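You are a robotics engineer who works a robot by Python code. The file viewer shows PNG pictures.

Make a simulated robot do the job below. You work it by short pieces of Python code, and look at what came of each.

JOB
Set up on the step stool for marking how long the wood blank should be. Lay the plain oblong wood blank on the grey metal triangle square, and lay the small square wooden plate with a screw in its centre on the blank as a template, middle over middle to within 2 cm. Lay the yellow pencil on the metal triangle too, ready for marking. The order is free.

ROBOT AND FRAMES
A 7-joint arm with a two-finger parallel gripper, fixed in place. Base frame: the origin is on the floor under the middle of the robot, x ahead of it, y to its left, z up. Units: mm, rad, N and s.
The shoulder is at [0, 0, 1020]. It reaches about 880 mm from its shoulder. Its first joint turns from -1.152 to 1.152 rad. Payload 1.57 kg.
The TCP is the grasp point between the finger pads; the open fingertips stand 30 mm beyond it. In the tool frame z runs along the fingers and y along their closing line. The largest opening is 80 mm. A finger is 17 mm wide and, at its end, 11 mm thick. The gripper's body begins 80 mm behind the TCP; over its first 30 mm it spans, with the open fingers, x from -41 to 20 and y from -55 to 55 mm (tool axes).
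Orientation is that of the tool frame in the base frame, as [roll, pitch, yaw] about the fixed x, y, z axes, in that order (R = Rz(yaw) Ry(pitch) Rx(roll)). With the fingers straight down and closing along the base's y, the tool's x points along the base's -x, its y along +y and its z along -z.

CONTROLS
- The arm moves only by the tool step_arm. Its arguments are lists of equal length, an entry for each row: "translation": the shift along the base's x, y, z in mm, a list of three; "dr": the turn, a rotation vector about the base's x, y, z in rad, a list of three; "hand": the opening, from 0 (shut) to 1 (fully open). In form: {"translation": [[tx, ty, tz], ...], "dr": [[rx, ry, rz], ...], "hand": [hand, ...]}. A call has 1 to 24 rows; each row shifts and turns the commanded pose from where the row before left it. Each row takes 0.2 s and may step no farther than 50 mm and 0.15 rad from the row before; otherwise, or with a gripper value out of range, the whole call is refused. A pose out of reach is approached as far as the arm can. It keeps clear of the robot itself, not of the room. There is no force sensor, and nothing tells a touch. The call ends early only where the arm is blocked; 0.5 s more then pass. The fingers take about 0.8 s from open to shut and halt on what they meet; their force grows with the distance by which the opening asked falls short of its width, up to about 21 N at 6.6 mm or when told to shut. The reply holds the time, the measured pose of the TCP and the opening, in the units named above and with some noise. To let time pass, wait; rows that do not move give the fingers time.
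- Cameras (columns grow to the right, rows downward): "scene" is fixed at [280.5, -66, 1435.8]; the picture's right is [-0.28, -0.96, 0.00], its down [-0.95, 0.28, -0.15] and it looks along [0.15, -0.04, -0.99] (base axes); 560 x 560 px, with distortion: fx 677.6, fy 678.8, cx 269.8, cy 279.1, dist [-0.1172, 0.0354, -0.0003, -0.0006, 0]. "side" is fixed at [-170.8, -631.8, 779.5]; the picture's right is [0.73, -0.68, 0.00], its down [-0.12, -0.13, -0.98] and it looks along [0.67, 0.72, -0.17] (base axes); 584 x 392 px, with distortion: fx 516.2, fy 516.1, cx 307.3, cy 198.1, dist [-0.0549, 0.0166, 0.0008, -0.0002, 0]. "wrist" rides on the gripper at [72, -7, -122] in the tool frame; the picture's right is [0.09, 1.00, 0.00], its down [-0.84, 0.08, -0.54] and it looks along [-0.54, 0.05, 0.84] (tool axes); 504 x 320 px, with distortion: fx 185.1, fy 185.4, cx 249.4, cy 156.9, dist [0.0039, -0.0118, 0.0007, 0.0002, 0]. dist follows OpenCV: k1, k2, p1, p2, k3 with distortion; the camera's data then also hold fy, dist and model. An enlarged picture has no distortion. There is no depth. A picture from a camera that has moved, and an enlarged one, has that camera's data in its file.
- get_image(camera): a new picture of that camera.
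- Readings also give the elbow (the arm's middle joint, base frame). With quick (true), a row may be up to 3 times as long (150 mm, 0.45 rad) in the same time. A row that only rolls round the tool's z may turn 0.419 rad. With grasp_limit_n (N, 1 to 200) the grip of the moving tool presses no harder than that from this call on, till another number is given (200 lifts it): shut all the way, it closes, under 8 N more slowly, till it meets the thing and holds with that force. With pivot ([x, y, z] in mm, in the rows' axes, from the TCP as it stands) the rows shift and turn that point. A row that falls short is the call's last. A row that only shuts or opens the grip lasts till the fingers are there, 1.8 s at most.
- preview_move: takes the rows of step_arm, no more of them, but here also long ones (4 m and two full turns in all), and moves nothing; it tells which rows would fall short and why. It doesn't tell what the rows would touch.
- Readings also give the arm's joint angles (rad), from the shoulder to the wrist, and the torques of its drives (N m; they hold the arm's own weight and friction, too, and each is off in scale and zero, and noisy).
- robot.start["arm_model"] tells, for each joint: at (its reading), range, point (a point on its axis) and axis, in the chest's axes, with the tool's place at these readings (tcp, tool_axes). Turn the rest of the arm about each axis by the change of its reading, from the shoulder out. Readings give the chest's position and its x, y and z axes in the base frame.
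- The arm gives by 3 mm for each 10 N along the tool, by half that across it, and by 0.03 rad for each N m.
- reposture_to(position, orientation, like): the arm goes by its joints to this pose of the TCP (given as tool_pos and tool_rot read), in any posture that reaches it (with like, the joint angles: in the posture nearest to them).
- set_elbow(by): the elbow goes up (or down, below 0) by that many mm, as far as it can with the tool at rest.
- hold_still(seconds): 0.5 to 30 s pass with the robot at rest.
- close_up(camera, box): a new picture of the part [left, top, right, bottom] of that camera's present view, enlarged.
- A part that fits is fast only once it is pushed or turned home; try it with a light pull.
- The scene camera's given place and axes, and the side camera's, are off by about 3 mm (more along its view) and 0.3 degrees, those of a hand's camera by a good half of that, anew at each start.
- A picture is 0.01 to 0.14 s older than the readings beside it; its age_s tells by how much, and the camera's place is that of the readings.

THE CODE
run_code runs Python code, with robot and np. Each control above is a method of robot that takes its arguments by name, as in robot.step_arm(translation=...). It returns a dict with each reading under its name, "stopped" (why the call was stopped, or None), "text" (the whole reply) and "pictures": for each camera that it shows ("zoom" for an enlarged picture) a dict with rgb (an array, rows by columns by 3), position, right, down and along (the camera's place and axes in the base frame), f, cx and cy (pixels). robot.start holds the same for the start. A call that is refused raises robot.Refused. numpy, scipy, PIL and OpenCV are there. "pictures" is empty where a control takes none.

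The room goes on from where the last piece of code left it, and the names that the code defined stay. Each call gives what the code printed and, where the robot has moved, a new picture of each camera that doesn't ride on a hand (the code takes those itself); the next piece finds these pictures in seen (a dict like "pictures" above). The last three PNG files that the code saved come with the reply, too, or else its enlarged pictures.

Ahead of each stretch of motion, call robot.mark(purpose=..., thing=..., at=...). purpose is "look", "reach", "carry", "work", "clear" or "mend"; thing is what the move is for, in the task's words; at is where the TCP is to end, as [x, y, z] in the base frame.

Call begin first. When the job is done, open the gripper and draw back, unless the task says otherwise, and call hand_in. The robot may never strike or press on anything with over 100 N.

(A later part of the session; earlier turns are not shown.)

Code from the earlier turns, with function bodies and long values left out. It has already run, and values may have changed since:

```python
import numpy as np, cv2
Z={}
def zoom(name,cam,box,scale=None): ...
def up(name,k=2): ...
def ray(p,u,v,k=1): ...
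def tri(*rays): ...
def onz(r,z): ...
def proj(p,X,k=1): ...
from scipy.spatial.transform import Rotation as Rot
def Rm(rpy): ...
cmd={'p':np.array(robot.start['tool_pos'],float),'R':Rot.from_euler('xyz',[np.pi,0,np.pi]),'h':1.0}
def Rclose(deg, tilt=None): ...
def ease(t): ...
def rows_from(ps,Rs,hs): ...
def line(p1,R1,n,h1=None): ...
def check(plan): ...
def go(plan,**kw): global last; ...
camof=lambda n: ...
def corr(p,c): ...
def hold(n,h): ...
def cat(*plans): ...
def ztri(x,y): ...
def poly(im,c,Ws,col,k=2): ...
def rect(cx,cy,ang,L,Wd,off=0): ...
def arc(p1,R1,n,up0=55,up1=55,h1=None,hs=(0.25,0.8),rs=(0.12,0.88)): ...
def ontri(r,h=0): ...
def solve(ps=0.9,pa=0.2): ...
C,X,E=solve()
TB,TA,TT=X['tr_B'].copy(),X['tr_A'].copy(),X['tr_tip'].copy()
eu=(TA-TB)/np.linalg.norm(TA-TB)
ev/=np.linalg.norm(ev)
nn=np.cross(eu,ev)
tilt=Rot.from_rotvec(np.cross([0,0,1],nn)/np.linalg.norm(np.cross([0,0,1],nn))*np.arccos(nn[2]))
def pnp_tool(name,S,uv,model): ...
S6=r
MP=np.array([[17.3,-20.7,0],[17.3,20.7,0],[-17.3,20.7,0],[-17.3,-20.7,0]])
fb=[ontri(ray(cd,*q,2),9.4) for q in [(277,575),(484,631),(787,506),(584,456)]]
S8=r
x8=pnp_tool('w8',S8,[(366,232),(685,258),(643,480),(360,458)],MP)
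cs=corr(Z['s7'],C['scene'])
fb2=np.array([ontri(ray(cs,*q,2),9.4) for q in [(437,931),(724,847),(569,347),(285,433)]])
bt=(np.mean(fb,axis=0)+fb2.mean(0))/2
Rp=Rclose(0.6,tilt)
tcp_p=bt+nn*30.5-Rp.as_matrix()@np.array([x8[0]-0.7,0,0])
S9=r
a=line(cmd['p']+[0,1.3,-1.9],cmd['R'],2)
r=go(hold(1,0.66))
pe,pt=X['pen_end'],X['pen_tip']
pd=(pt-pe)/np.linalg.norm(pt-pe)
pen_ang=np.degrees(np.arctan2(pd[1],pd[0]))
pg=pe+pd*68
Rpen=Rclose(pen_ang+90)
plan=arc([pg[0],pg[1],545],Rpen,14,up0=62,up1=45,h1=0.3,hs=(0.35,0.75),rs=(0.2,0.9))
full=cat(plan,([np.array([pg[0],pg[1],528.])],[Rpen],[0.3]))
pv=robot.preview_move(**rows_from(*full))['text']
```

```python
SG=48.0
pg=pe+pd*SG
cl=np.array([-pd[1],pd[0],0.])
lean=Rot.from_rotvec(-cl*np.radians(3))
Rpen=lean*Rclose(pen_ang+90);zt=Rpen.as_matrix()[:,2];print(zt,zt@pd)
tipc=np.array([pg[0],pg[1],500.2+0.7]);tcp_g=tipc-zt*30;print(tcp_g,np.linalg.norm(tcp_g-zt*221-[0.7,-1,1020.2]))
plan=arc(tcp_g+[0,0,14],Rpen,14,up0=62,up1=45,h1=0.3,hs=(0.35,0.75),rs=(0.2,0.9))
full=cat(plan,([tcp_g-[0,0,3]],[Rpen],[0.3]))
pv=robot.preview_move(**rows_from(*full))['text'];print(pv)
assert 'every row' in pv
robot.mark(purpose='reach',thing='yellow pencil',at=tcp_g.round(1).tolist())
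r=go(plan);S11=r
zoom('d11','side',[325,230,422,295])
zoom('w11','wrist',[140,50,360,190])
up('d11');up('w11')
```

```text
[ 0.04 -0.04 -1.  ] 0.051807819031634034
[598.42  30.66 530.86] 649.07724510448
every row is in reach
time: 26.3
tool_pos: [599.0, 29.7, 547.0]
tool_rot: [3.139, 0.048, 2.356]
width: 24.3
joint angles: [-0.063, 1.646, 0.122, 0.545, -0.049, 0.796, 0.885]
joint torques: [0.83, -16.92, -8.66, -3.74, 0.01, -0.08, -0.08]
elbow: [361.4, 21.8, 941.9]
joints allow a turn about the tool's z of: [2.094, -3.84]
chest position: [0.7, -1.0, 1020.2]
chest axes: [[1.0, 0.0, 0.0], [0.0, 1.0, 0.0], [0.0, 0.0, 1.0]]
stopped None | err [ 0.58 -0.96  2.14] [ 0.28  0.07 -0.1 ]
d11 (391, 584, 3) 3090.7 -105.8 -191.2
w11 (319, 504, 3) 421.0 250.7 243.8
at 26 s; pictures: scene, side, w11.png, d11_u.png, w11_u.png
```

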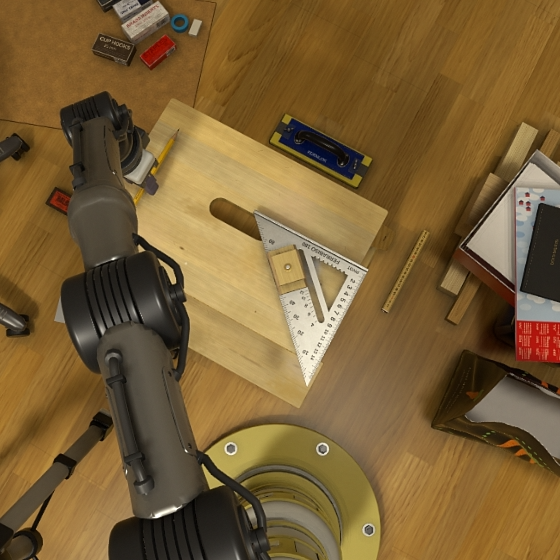

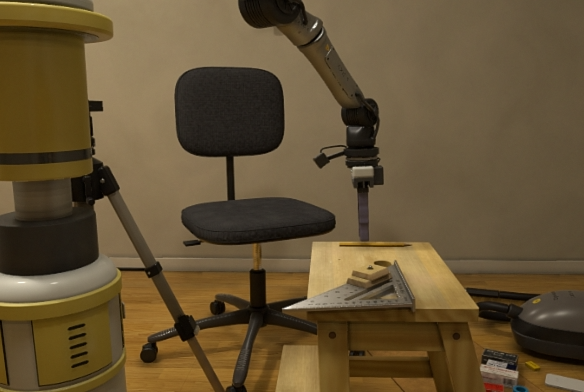

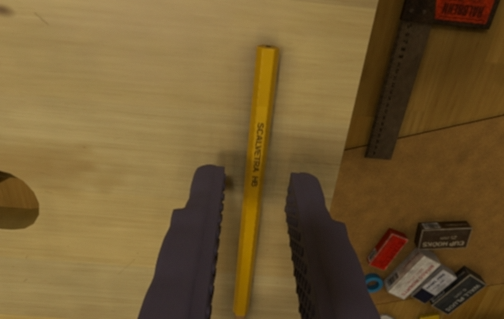

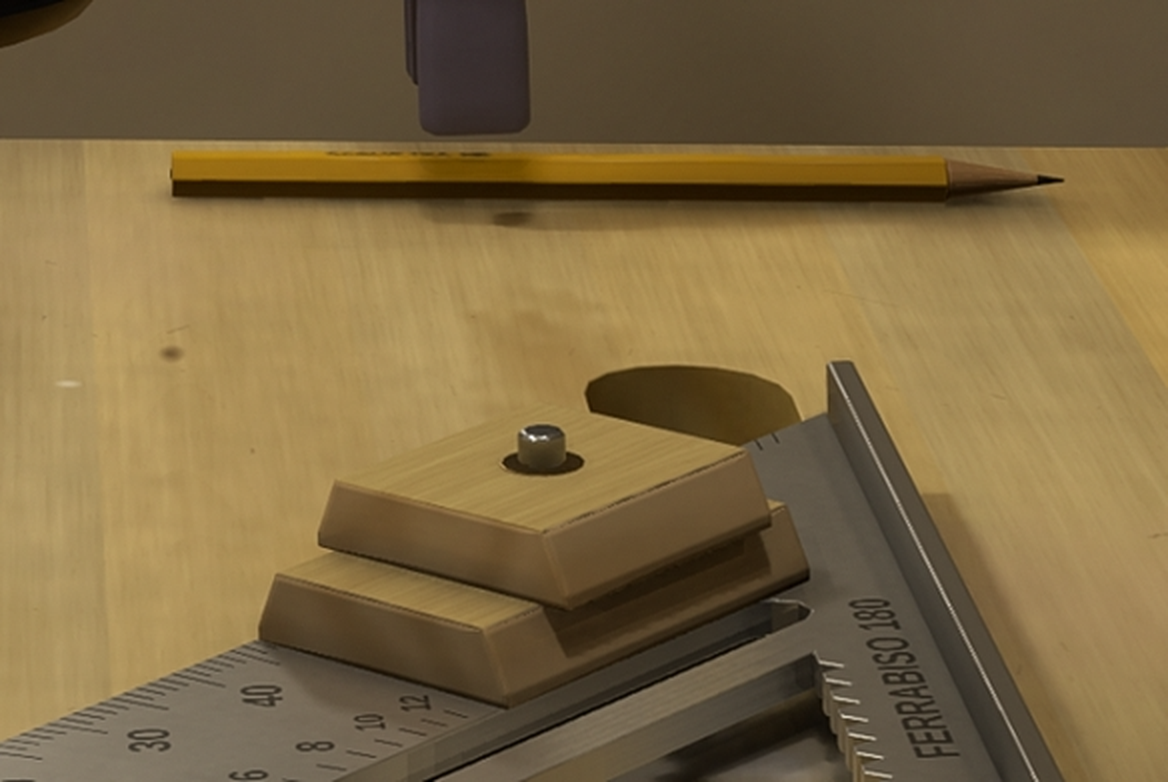

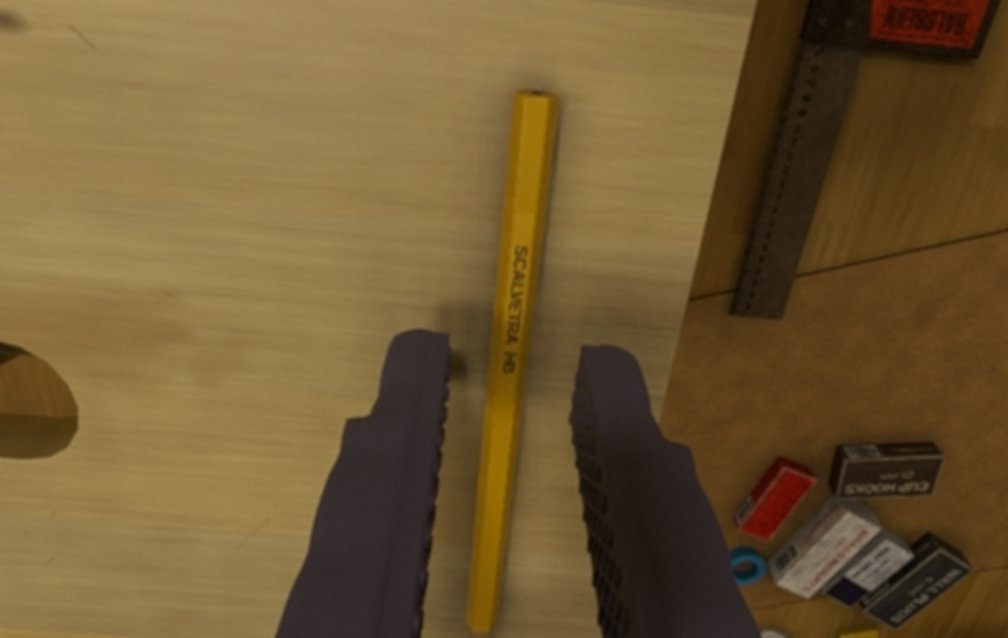

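```python
r=go(line(cmd['p']+[0,0,-15.5],cmd['R'],3));S12=r
zoom('d12','side',[335,225,400,268])
zoom('w12','wrist',[205,110,295,167])
up('d12');up('w12')
```

```text
time: 27.3
tool_pos: [599.5, 29.5, 529.2]
tool_rot: [3.141, 0.05, 2.354]
width: 24.3
joint angles: [-0.063, 1.726, 0.084, 0.475, -0.047, 0.824, 0.881]
joint torques: [0.45, -15.23, -8.63, -4.27, -0.04, -0.13, -0.06]
elbow: [354.1, 22.8, 918.7]
joints allow a turn about the tool's z of: [2.094, -3.84]
chest position: [0.7, -1.0, 1020.2]
chest axes: [[1.0, 0.0, 0.0], [0.0, 1.0, 0.0], [0.0, 0.0, 1.0]]
stopped None | err [ 1.08 -1.16 -0.16] [ 0.12  0.07 -0.22]
d12 (391, 584, 3) 4619.5 -247.7 -238.1
w12 (319, 504, 3) 1036.2 248.7 262.1
at 27 s; pictures: scene, side, w12.png, d12_u.png, w12_u.png
```

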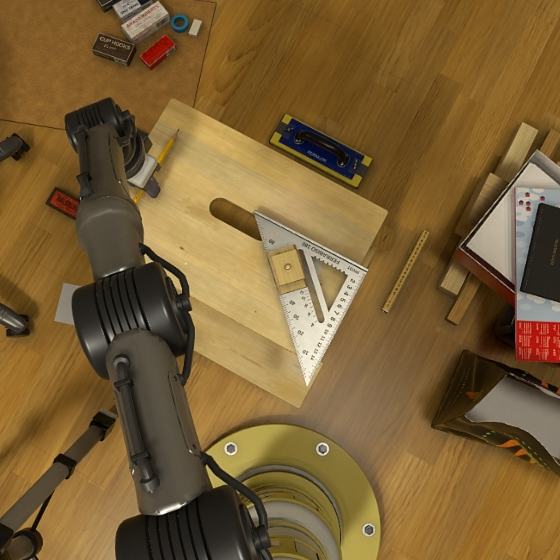

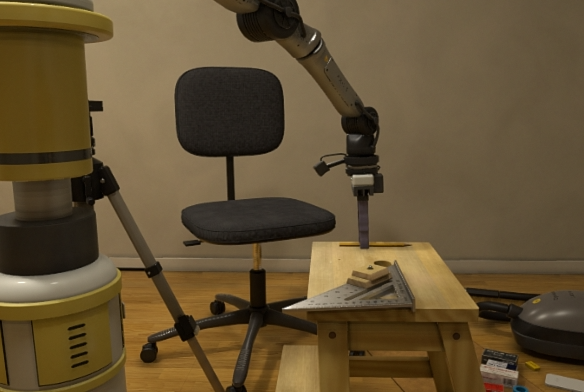

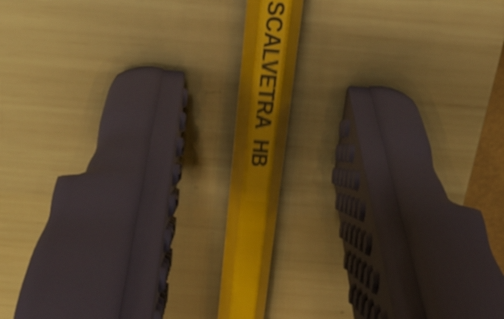

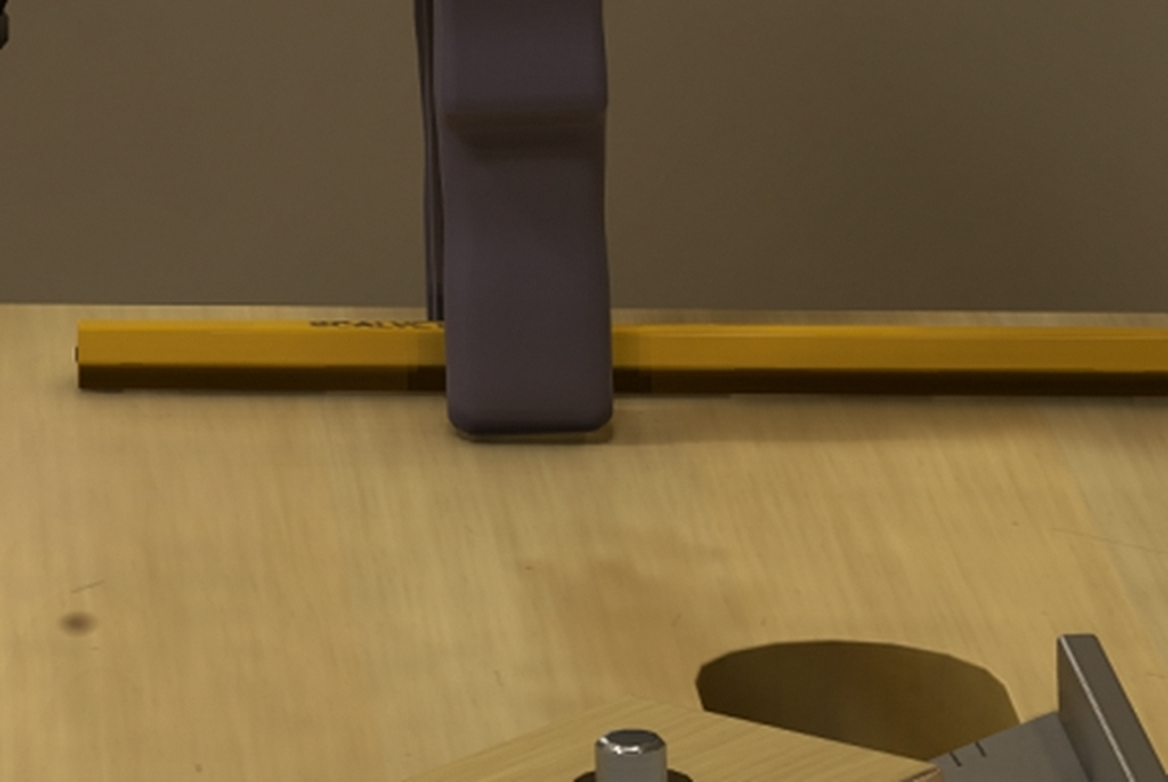

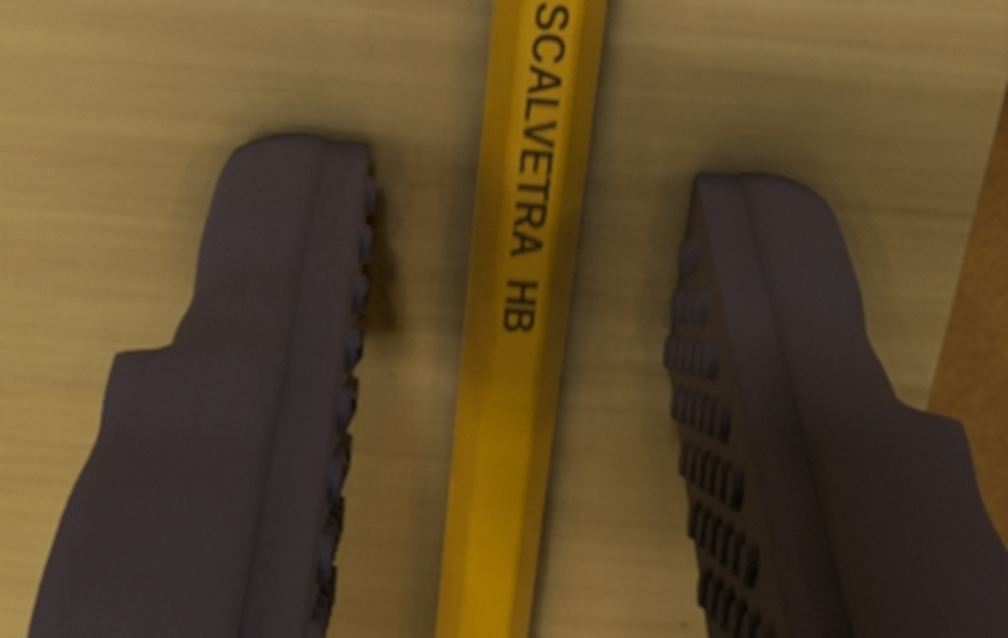

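```python
r=go(hold(2,0.0));S13=r
zoom('d13','side',[325,225,422,290])
zoom('w13','wrist',[140,50,360,190])
zoom('w13b','wrist',[205,110,295,167])
up('d13');up('w13');up('w13b')
```

```text
time: 28.3
tool_pos: [599.5, 29.5, 529.2]
tool_rot: [3.141, 0.05, 2.354]
width: 7.0
joint angles: [-0.063, 1.726, 0.084, 0.476, -0.049, 0.824, 0.883]
joint torques: [0.44, -16.39, -8.96, -4.15, 0.0, 0.01, -0.06]
elbow: [354.1, 22.8, 918.7]
joints allow a turn about the tool's z of: [2.094, -3.84]
chest position: [0.7, -1.0, 1020.2]
chest axes: [[1.0, 0.0, 0.0], [0.0, 1.0, 0.0], [0.0, 0.0, 1.0]]
stopped None | err [ 1.08 -1.16 -0.16] [ 0.12  0.07 -0.22]
d13 (391, 584, 3) 3088.4 -105.6 -160.9
w13 (319, 504, 3) 421.0 250.7 243.8
w13b (319, 504, 3) 1036.2 248.7 262.1
at 28 s; pictures: scene, side, d13_u.png, w13_u.png, w13b_u.png
```

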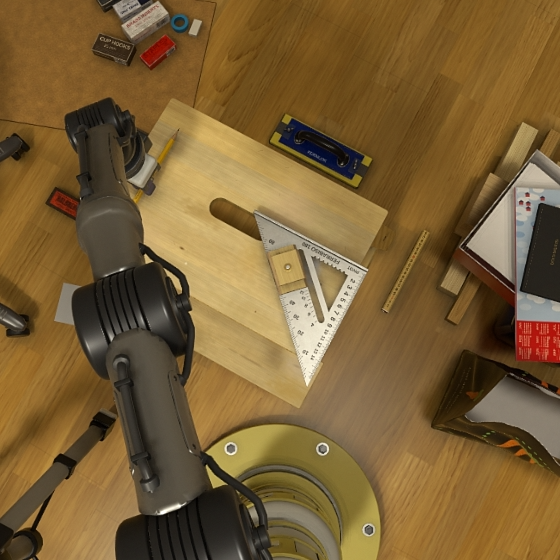

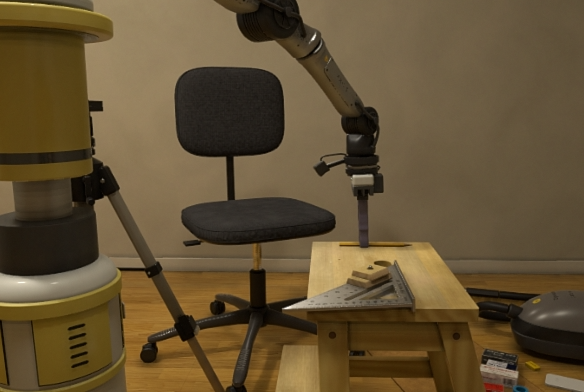

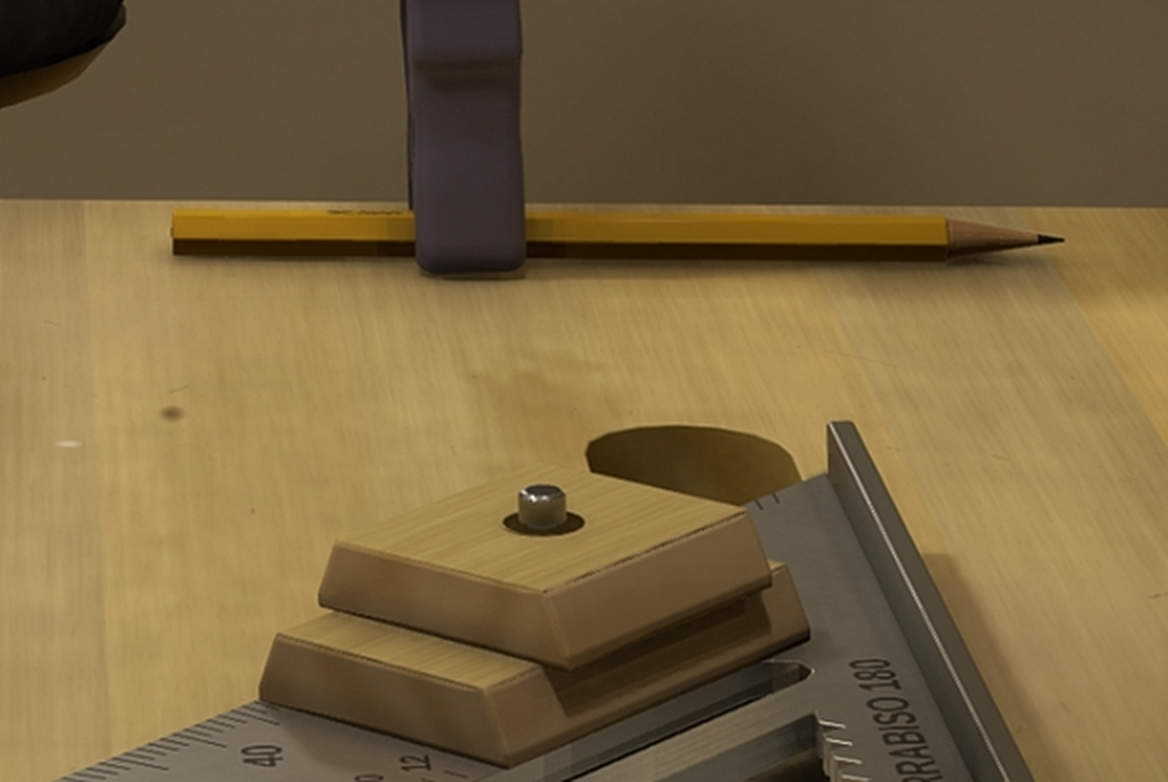

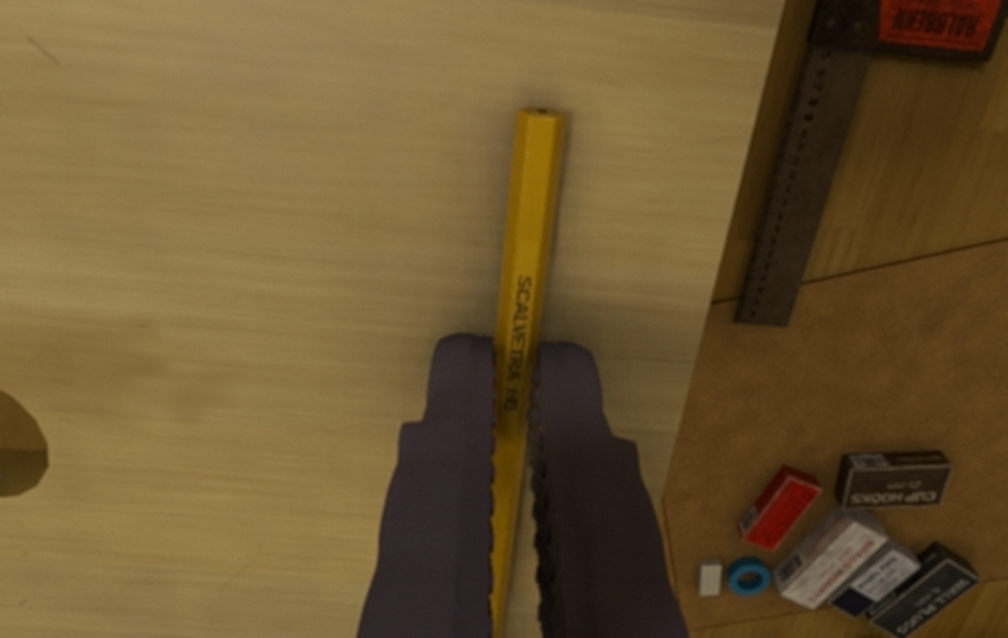

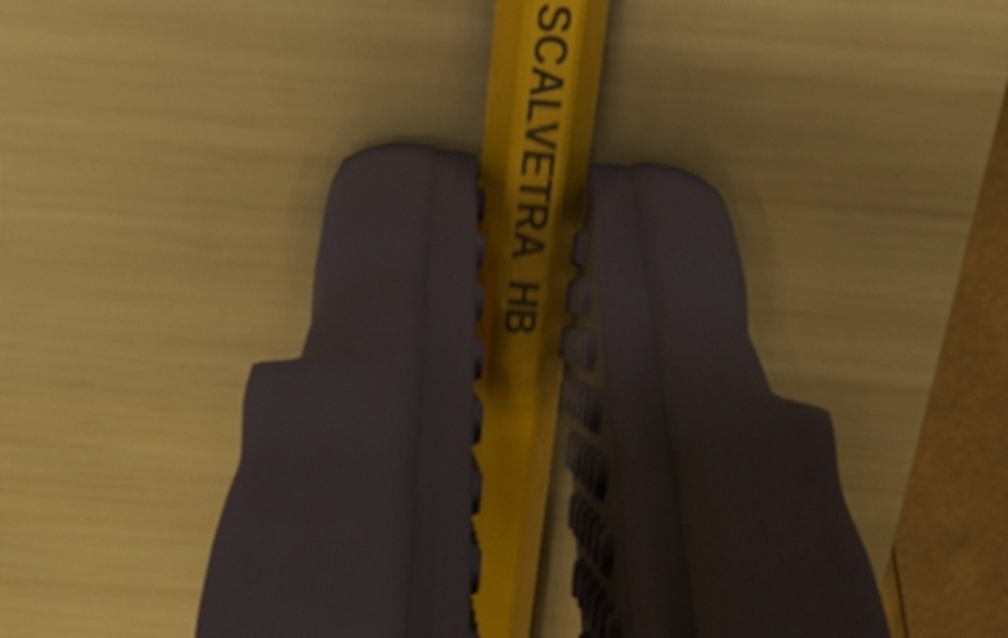

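```python
v_ang=np.degrees(np.arctan2(-ev[1],-ev[0]));print(v_ang)
Rq=tilt*Rot.from_euler('z',v_ang-pen_ang,degrees=True)*Rpen
SGm=49.6
q_face=TB+15.5*eu+(157-SGm)*ev
tcp_q=q_face+nn*0.3-Rq.as_matrix()[:,2]*30;print(q_face,tcp_q)
plan=arc(tcp_q+[0,0,2.5],Rq,17,up0=75,up1=80,rs=(0.15,0.8))
R13=cmd['R'];p13=cmd['p']
loc=[R13.inv().apply(np.array([pg[0],pg[1],499.6])+pd*s-p13) for s in np.linspace(-49,100,30)]
for p,R in zip(plan[0],plan[1]):
    W=p+R.apply(loc);uv=(W-TB)@np.array([eu,ev]).T
    near=(np.abs(W[:,0]-425.5)<50)&(np.abs(W[:,1]+134)<40)
    lip=(np.abs(uv[:,1]+2)<8)&(uv[:,0]<190)
    print(p,'over stack',(W[near,2].min()-533.5).round(1) if near.any() else None,'over lip',(W[lip,2].min()-520).round(1) if lip.any() else None,'u',uv[[0,-1],0],'v',uv[[0,-1],1])
check(plan)
```

```text
-44.283542236115004
[ 325.25 -153.36  506.84] [ 323.01 -151.18  536.97]
[598.41  30.66 532.69] over stack None over lip None u [338.48 336.87] v [ 87.98 -60.81]
[597.85  30.28 542.53] over stack None over lip None u [337.82 336.21] v [ 87.62 -61.18]
[592.76  26.93 557.24] over stack None over lip None u [331.86 330.26] v [ 88.15 -60.65]
[578.73  17.66 570.77] over stack None over lip None u [315.41 313.86] v [ 90.97 -57.84]
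[558.11   4.04 580.7 ] over stack None over lip None u [291.23 289.8 ] v [ 95.6  -53.24]
[533.24 -12.38 587.96] over stack None over lip None u [262.05 260.8 ] v [101.41 -47.47]
[505.49 -30.7  593.12] over stack None over lip None u [229.5  228.45] v [108.02 -40.89]
[476.01 -50.16 596.41] over stack None over lip None u [194.91 194.09] v [115.15 -33.8 ]
[445.92 -70.03 597.87] over stack 35.8 over lip 50.5 u [159.61 159.01] v [122.53 -26.44]
[416.32 -89.57 597.43] over stack 34.6 over lip 50.9 u [124.88 124.5 ] v [129.89 -19.1 ]
[ 388.32 -108.06  594.86] over stack 30.9 over lip 49.0 u [92.05 91.84] v [136.99 -12.01]
[ 363.09 -124.71  589.72] over stack 27.5 over lip 44.5 u [62.46 62.38] v [143.55  -5.45]
[ 342.08 -138.59  581.08] over stack None over lip 36.3 u [37.84 37.83] v [149.28   0.28]
[ 328.07 -147.83  567.61] over stack None over lip 23.2 u [21.44 21.43] v [153.53   4.53]
[ 323.48 -150.87  552.66] over stack None over lip None u [16.06 16.06] v [155.47   6.47]
[ 323.01 -151.18  542.8 ] over stack None over lip None u [15.51 15.51] v [156.1   7.1]
[ 323.01 -151.18  539.47] over stack None over lip None u [15.5 15.5] v [156.27   7.27]
rows 17 max step 36.1 max turn 0.007
every row is in reach
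at 28 s; pictures: scene, side
```

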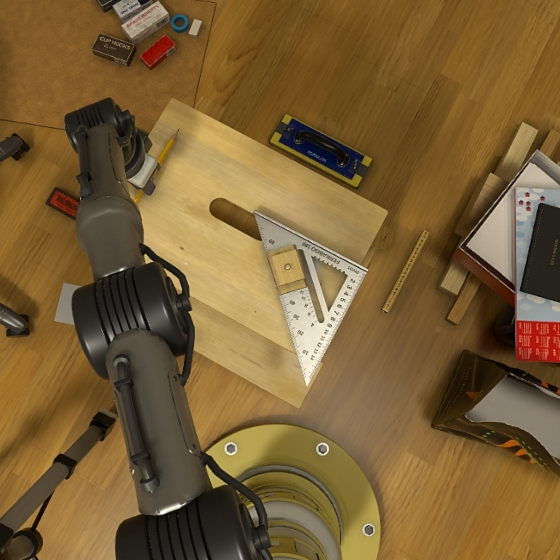

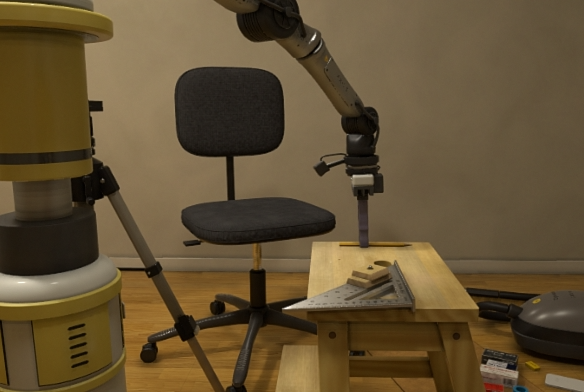

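```python
robot.mark(purpose='carry',thing='yellow pencil',at=tcp_q.round(1).tolist())
first=tuple(p[:2] for p in plan);rest=tuple(p[2:] for p in plan)
r=go(first);S14=r
zoom('d14','side',[325,225,422,290])
zoom('w14','wrist',[140,50,360,190])
up('d14');up('w14')
```

```text
time: 29.2
tool_pos: [598.3, 28.8, 542.9]
tool_rot: [3.141, 0.05, 2.354]
width: 7.0
joint angles: [-0.061, 1.655, 0.122, 0.539, -0.049, 0.794, 0.883]
joint torques: [0.53, -16.11, -9.31, -4.3, 0.0, 0.07, -0.08]
elbow: [358.6, 21.3, 938.8]
joints allow a turn about the tool's z of: [2.094, -3.84]
chest position: [0.7, -1.0, 1020.2]
chest axes: [[1.0, 0.0, 0.0], [0.0, 1.0, 0.0], [0.0, 0.0, 1.0]]
stopped None | err [ 0.45 -1.48  0.37] [ 0.12  0.07 -0.22]
d14 (391, 584, 3) 3088.4 -105.6 -160.9
w14 (319, 504, 3) 421.0 250.7 243.8
at 29 s; pictures: scene, side, w14.png, d14_u.png, w14_u.png
```

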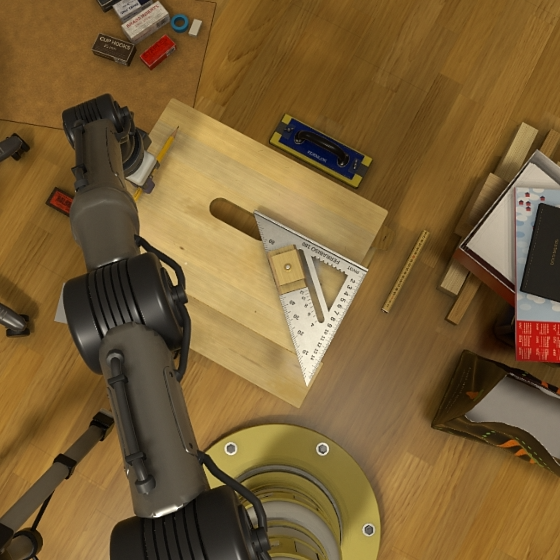

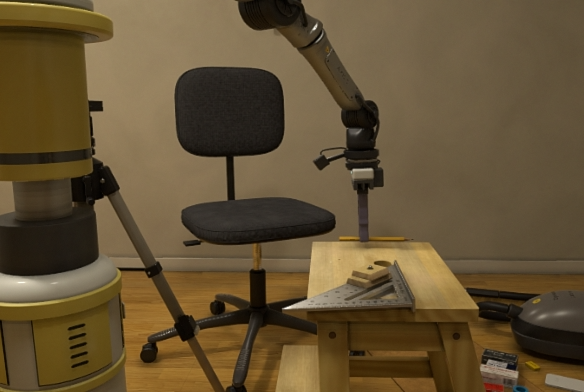

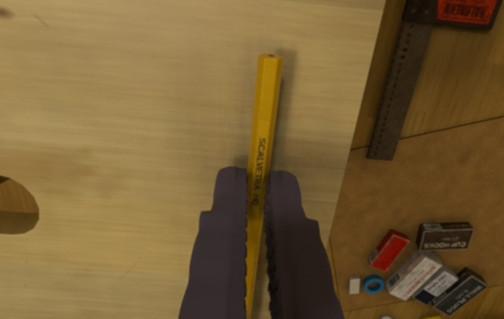

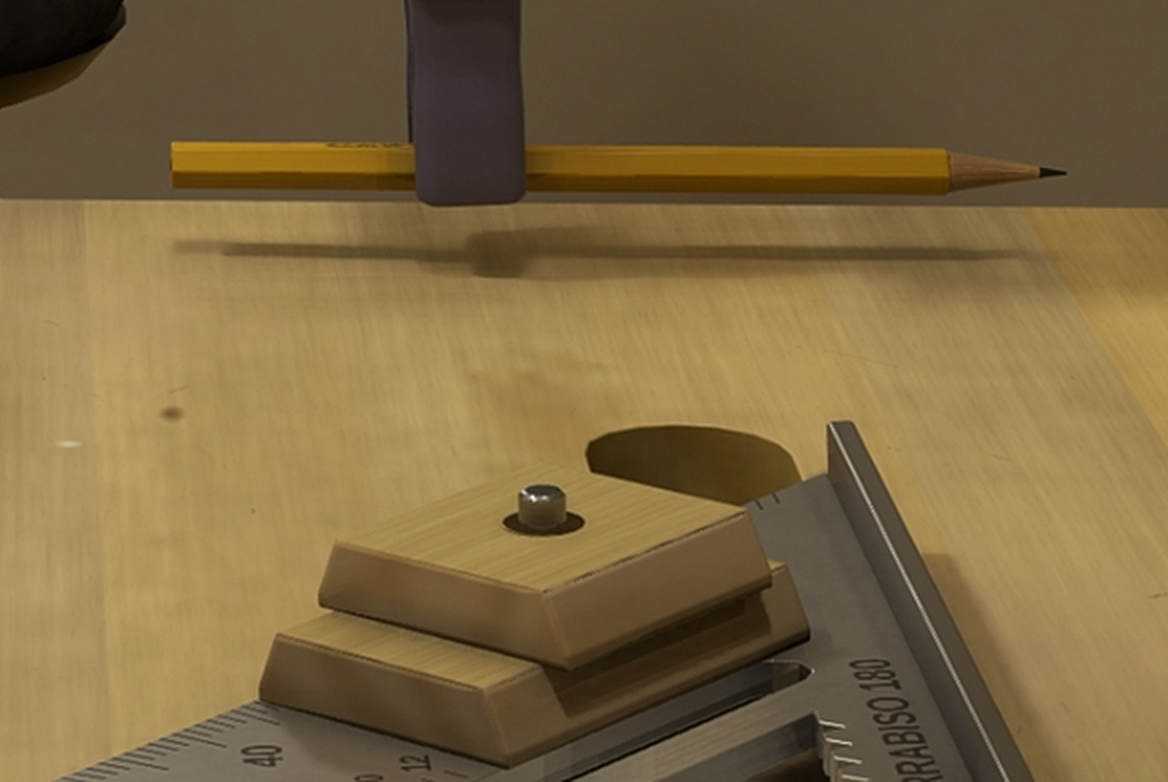

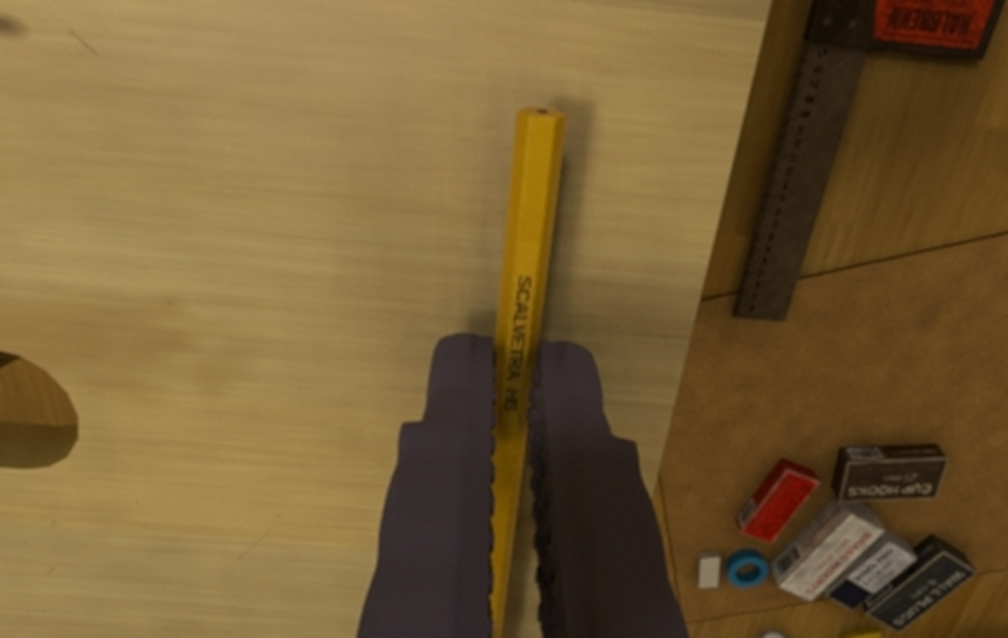

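```python
r=go(rest);S15=r
zoom('d15','side',[275,250,430,330])
zoom('d15b','side',[305,275,370,318])
zoom('w15','wrist',[140,50,360,190])
up('d15');up('d15b');up('w15')
```

```text
time: 32.6
tool_pos: [324.6, -152.4, 539.4]
tool_rot: [-3.14, 0.1, 2.372]
width: 7.0
joint angles: [0.415, 0.73, 1.34, 0.942, -0.796, 0.052, 1.148]
joint torques: [0.5, -10.42, -5.71, -1.11, 0.03, -0.03, -0.08]
elbow: [247.5, -110.7, 1042.3]
joints allow a turn about the tool's z of: [2.443, -6.109]
chest position: [0.7, -1.0, 1020.2]
chest axes: [[1.0, 0.0, 0.0], [0.0, 1.0, 0.0], [0.0, 0.0, 1.0]]
stopped None | err [ 1.59 -1.22 -0.07] [0.09 0.23 0.18]
d15 (391, 584, 3) 1934.5 121.2 -150.4
d15b (391, 584, 3) 4625.7 20.2 -688.5
w15 (319, 504, 3) 421.0 250.7 243.8
at 33 s; pictures: scene, side, d15_u.png, d15b_u.png, w15_u.png
```

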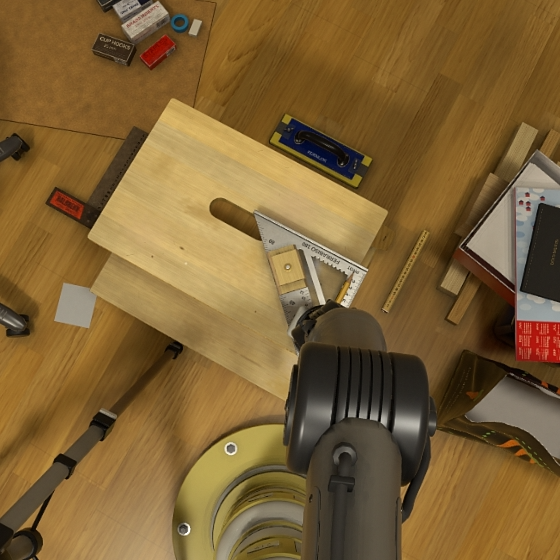

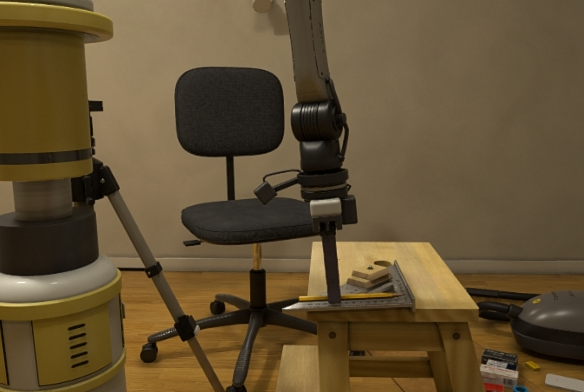

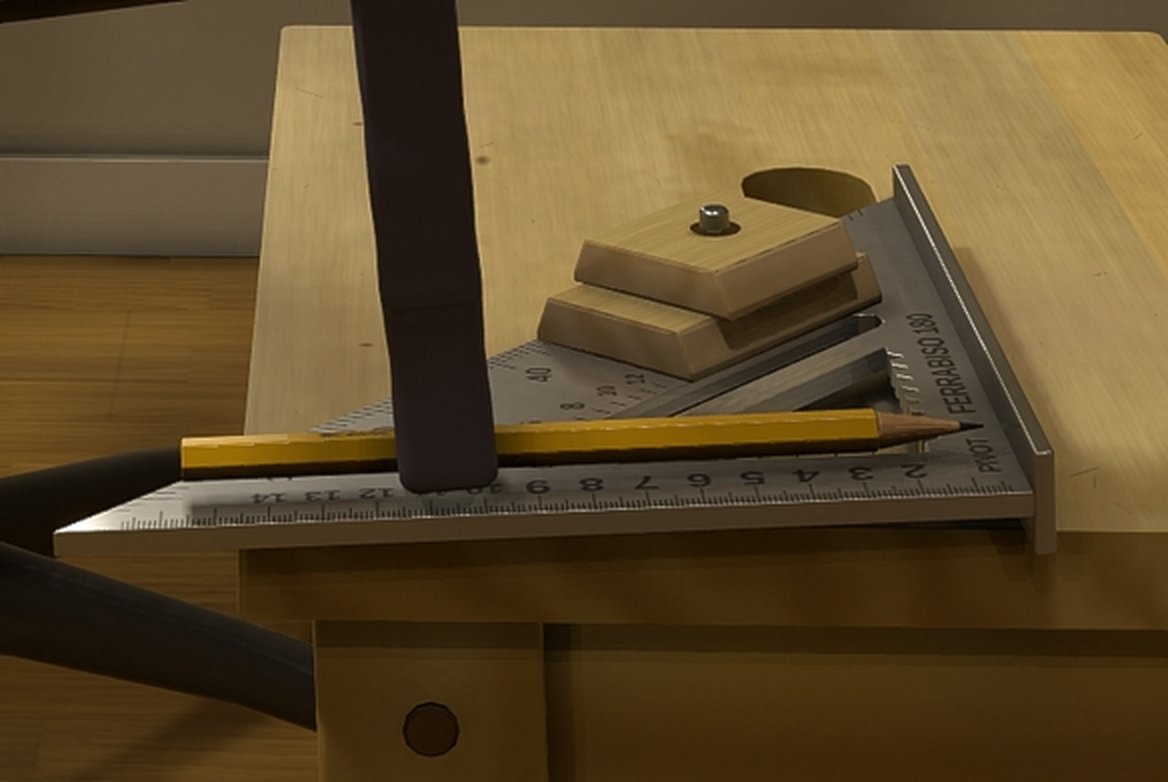

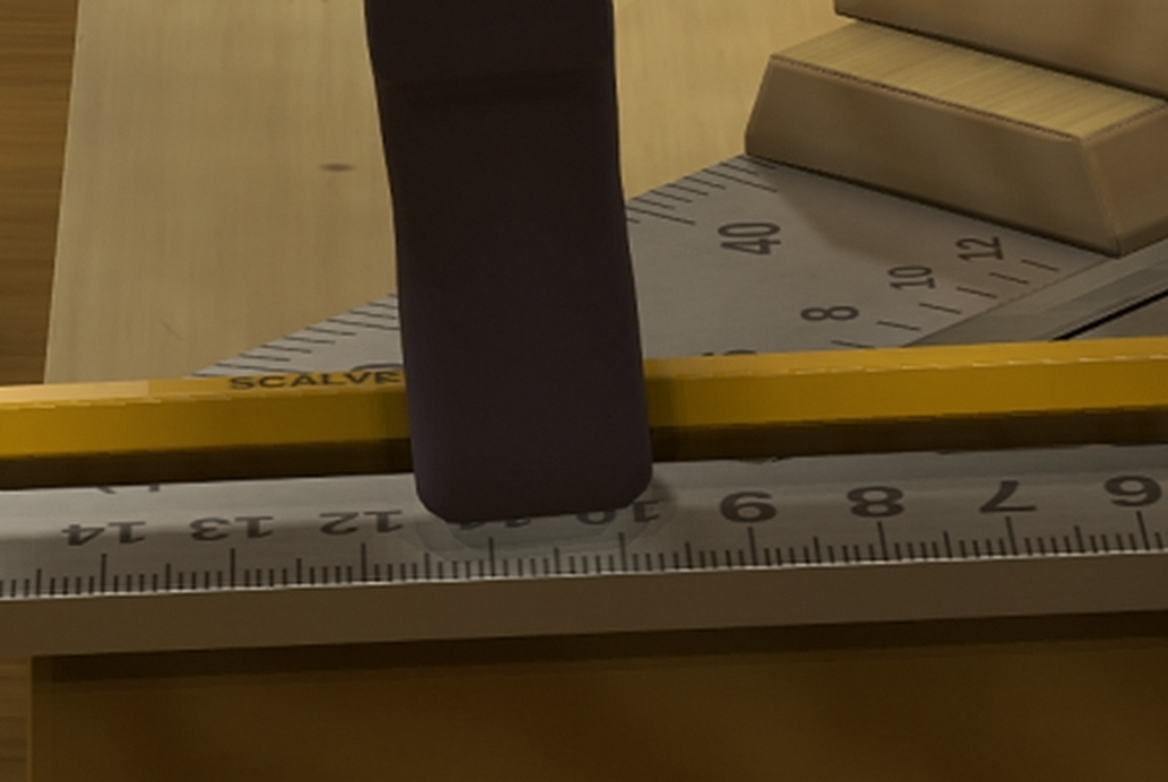

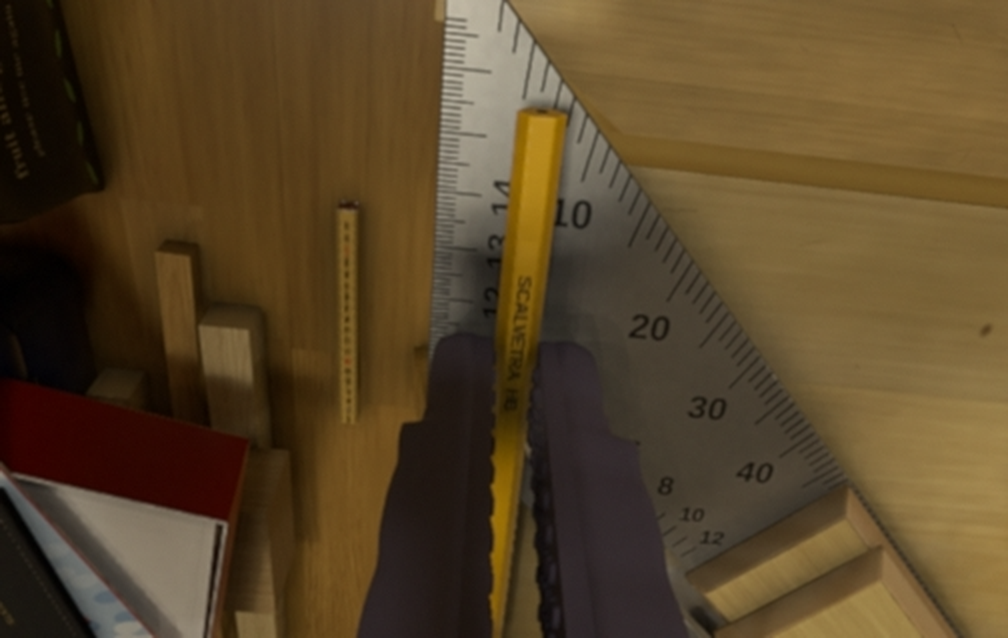

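```python
zoom('s15','scene',[300,245,395,340]);up('s15')
cd=corr(Z['d15'],C['side']);cw=corr(Z['w15'],C['wrist'])
def uvh(W): return (W-TB)@np.array([eu,ev,nn]).T
Xe,e=tri(ray(cd,181,459,2),ray(cw,541,111,2));print('end',uvh(Xe),e)
# the ruler edge, as a reference in the same two pictures
print('edge side',uvh(ontri(ray(cd,268,524,2))),uvh(ontri(ray(cd,810,500,2))),'edge wrist',uvh(ontri(ray(cw,443,110,2))),uvh(ontri(ray(cw,432,330,2))))
for u in(14.5,15.5,16.5):
    for nme,q in(('end',(181,459)),('tip',(982,425))):
        o,d=ray(cd,*q,2);t=(u-(o-TB)@eu)/(d@eu);print(u,nme,uvh(o+d*t))
print('wrist end at h=7',uvh(ontri(ray(cw,541,111,2),7)))
```

```text
s15 (560, 560, 3) 3966.1 -176.9 201.1
end [ 15.76 156.08   6.77] [0.66, 0.66]
edge side [ -0.49 139.24   0.  ] [ 0.28 40.29 -0.  ] edge wrist [ -0.29 153.99  -0.  ] [ -0.28 113.93   0.  ]
14.5 end [ 14.5  155.36   7.43]
14.5 tip [14.5   6.57  7.52]
15.5 end [ 15.5  155.42   7.04]
15.5 tip [15.5   6.41  7.14]
16.5 end [ 16.5  155.48   6.66]
16.5 tip [16.5   6.26  6.75]
wrist end at h=7 [ 15.65 156.8    7.  ]
at 33 s; pictures: s15.png, s15_u.png
```

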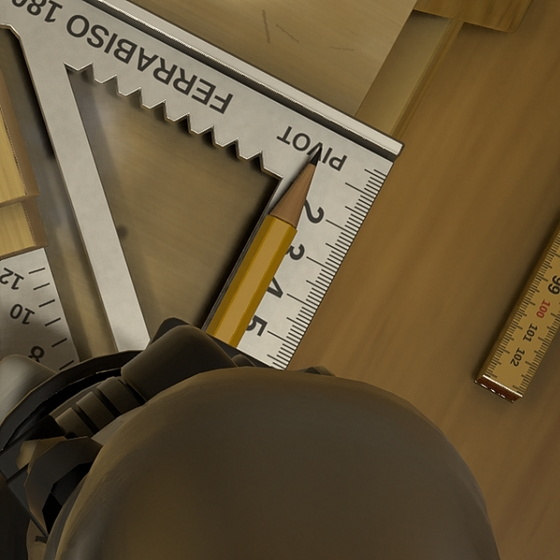

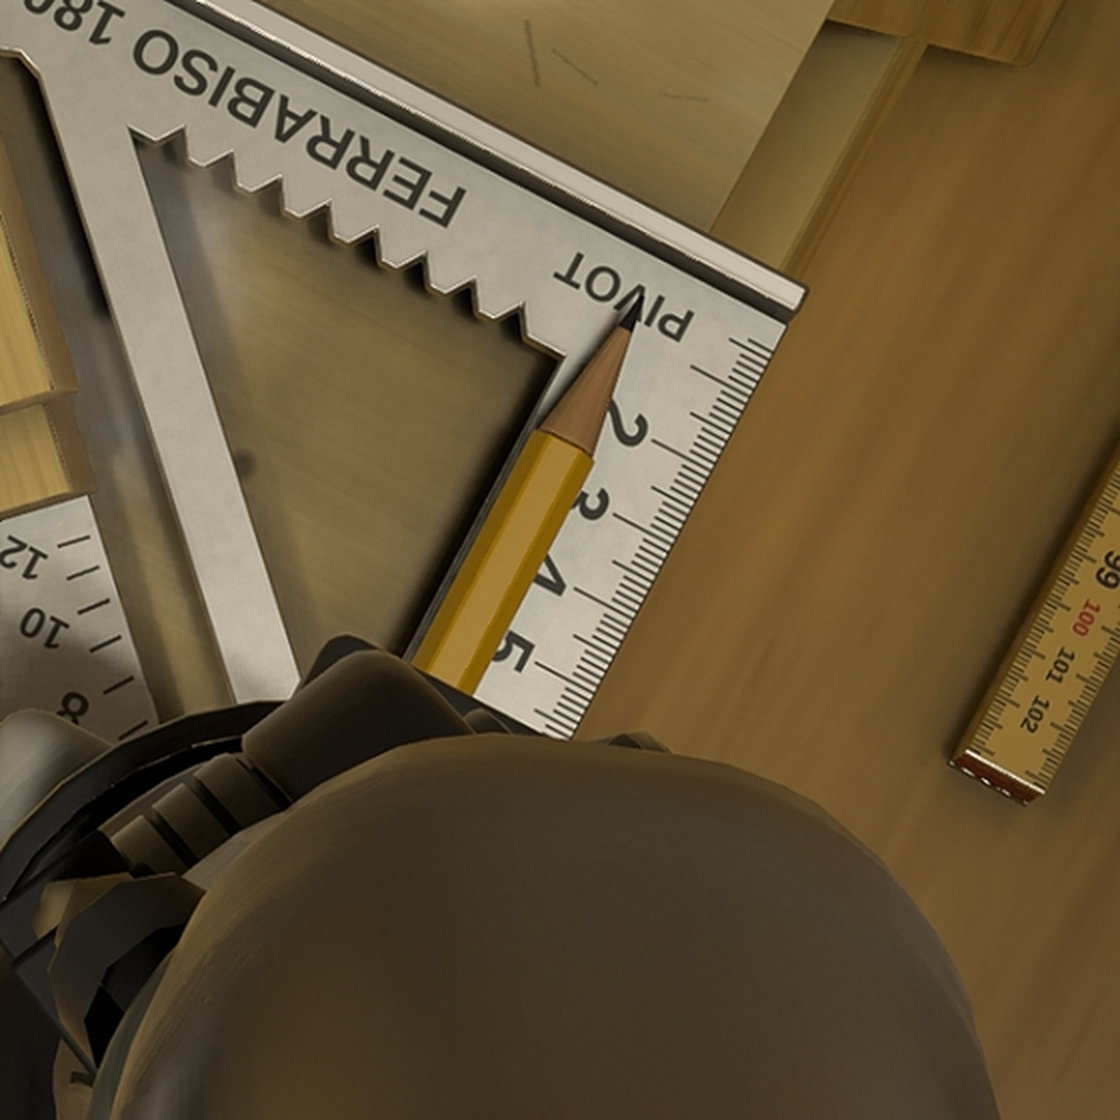

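```python
r=go(line(cmd['p']+[0,0,-3.0],cmd['R'],2));S16=r
zoom('d16','side',[275,250,430,330])
zoom('d16b','side',[305,275,370,318])
zoom('w16','wrist',[140,50,360,190])
up('d16');up('d16b');up('w16')
```

```text
time: 33.5
tool_pos: [322.9, -151.5, 537.5]
tool_rot: [-3.14, 0.1, 2.372]
width: 7.0
joint angles: [0.415, 0.738, 1.34, 0.934, -0.796, 0.052, 1.148]
joint torques: [0.84, -10.89, -5.41, -1.29, 0.09, -0.04, -0.12]
elbow: [250.2, -109.0, 1040.1]
joints allow a turn about the tool's z of: [2.443, -6.109]
chest position: [0.7, -1.0, 1020.2]
chest axes: [[1.0, 0.0, 0.0], [0.0, 1.0, 0.0], [0.0, 0.0, 1.0]]
stopped None | err [-0.11 -0.32  1.03] [0.09 0.23 0.18]
d16 (391, 584, 3) 1934.5 121.2 -150.4
d16b (391, 584, 3) 4625.7 20.2 -688.5
w16 (319, 504, 3) 421.0 250.7 243.8
at 33 s; pictures: scene, side, d16_u.png, d16b_u.png, w16_u.png
```

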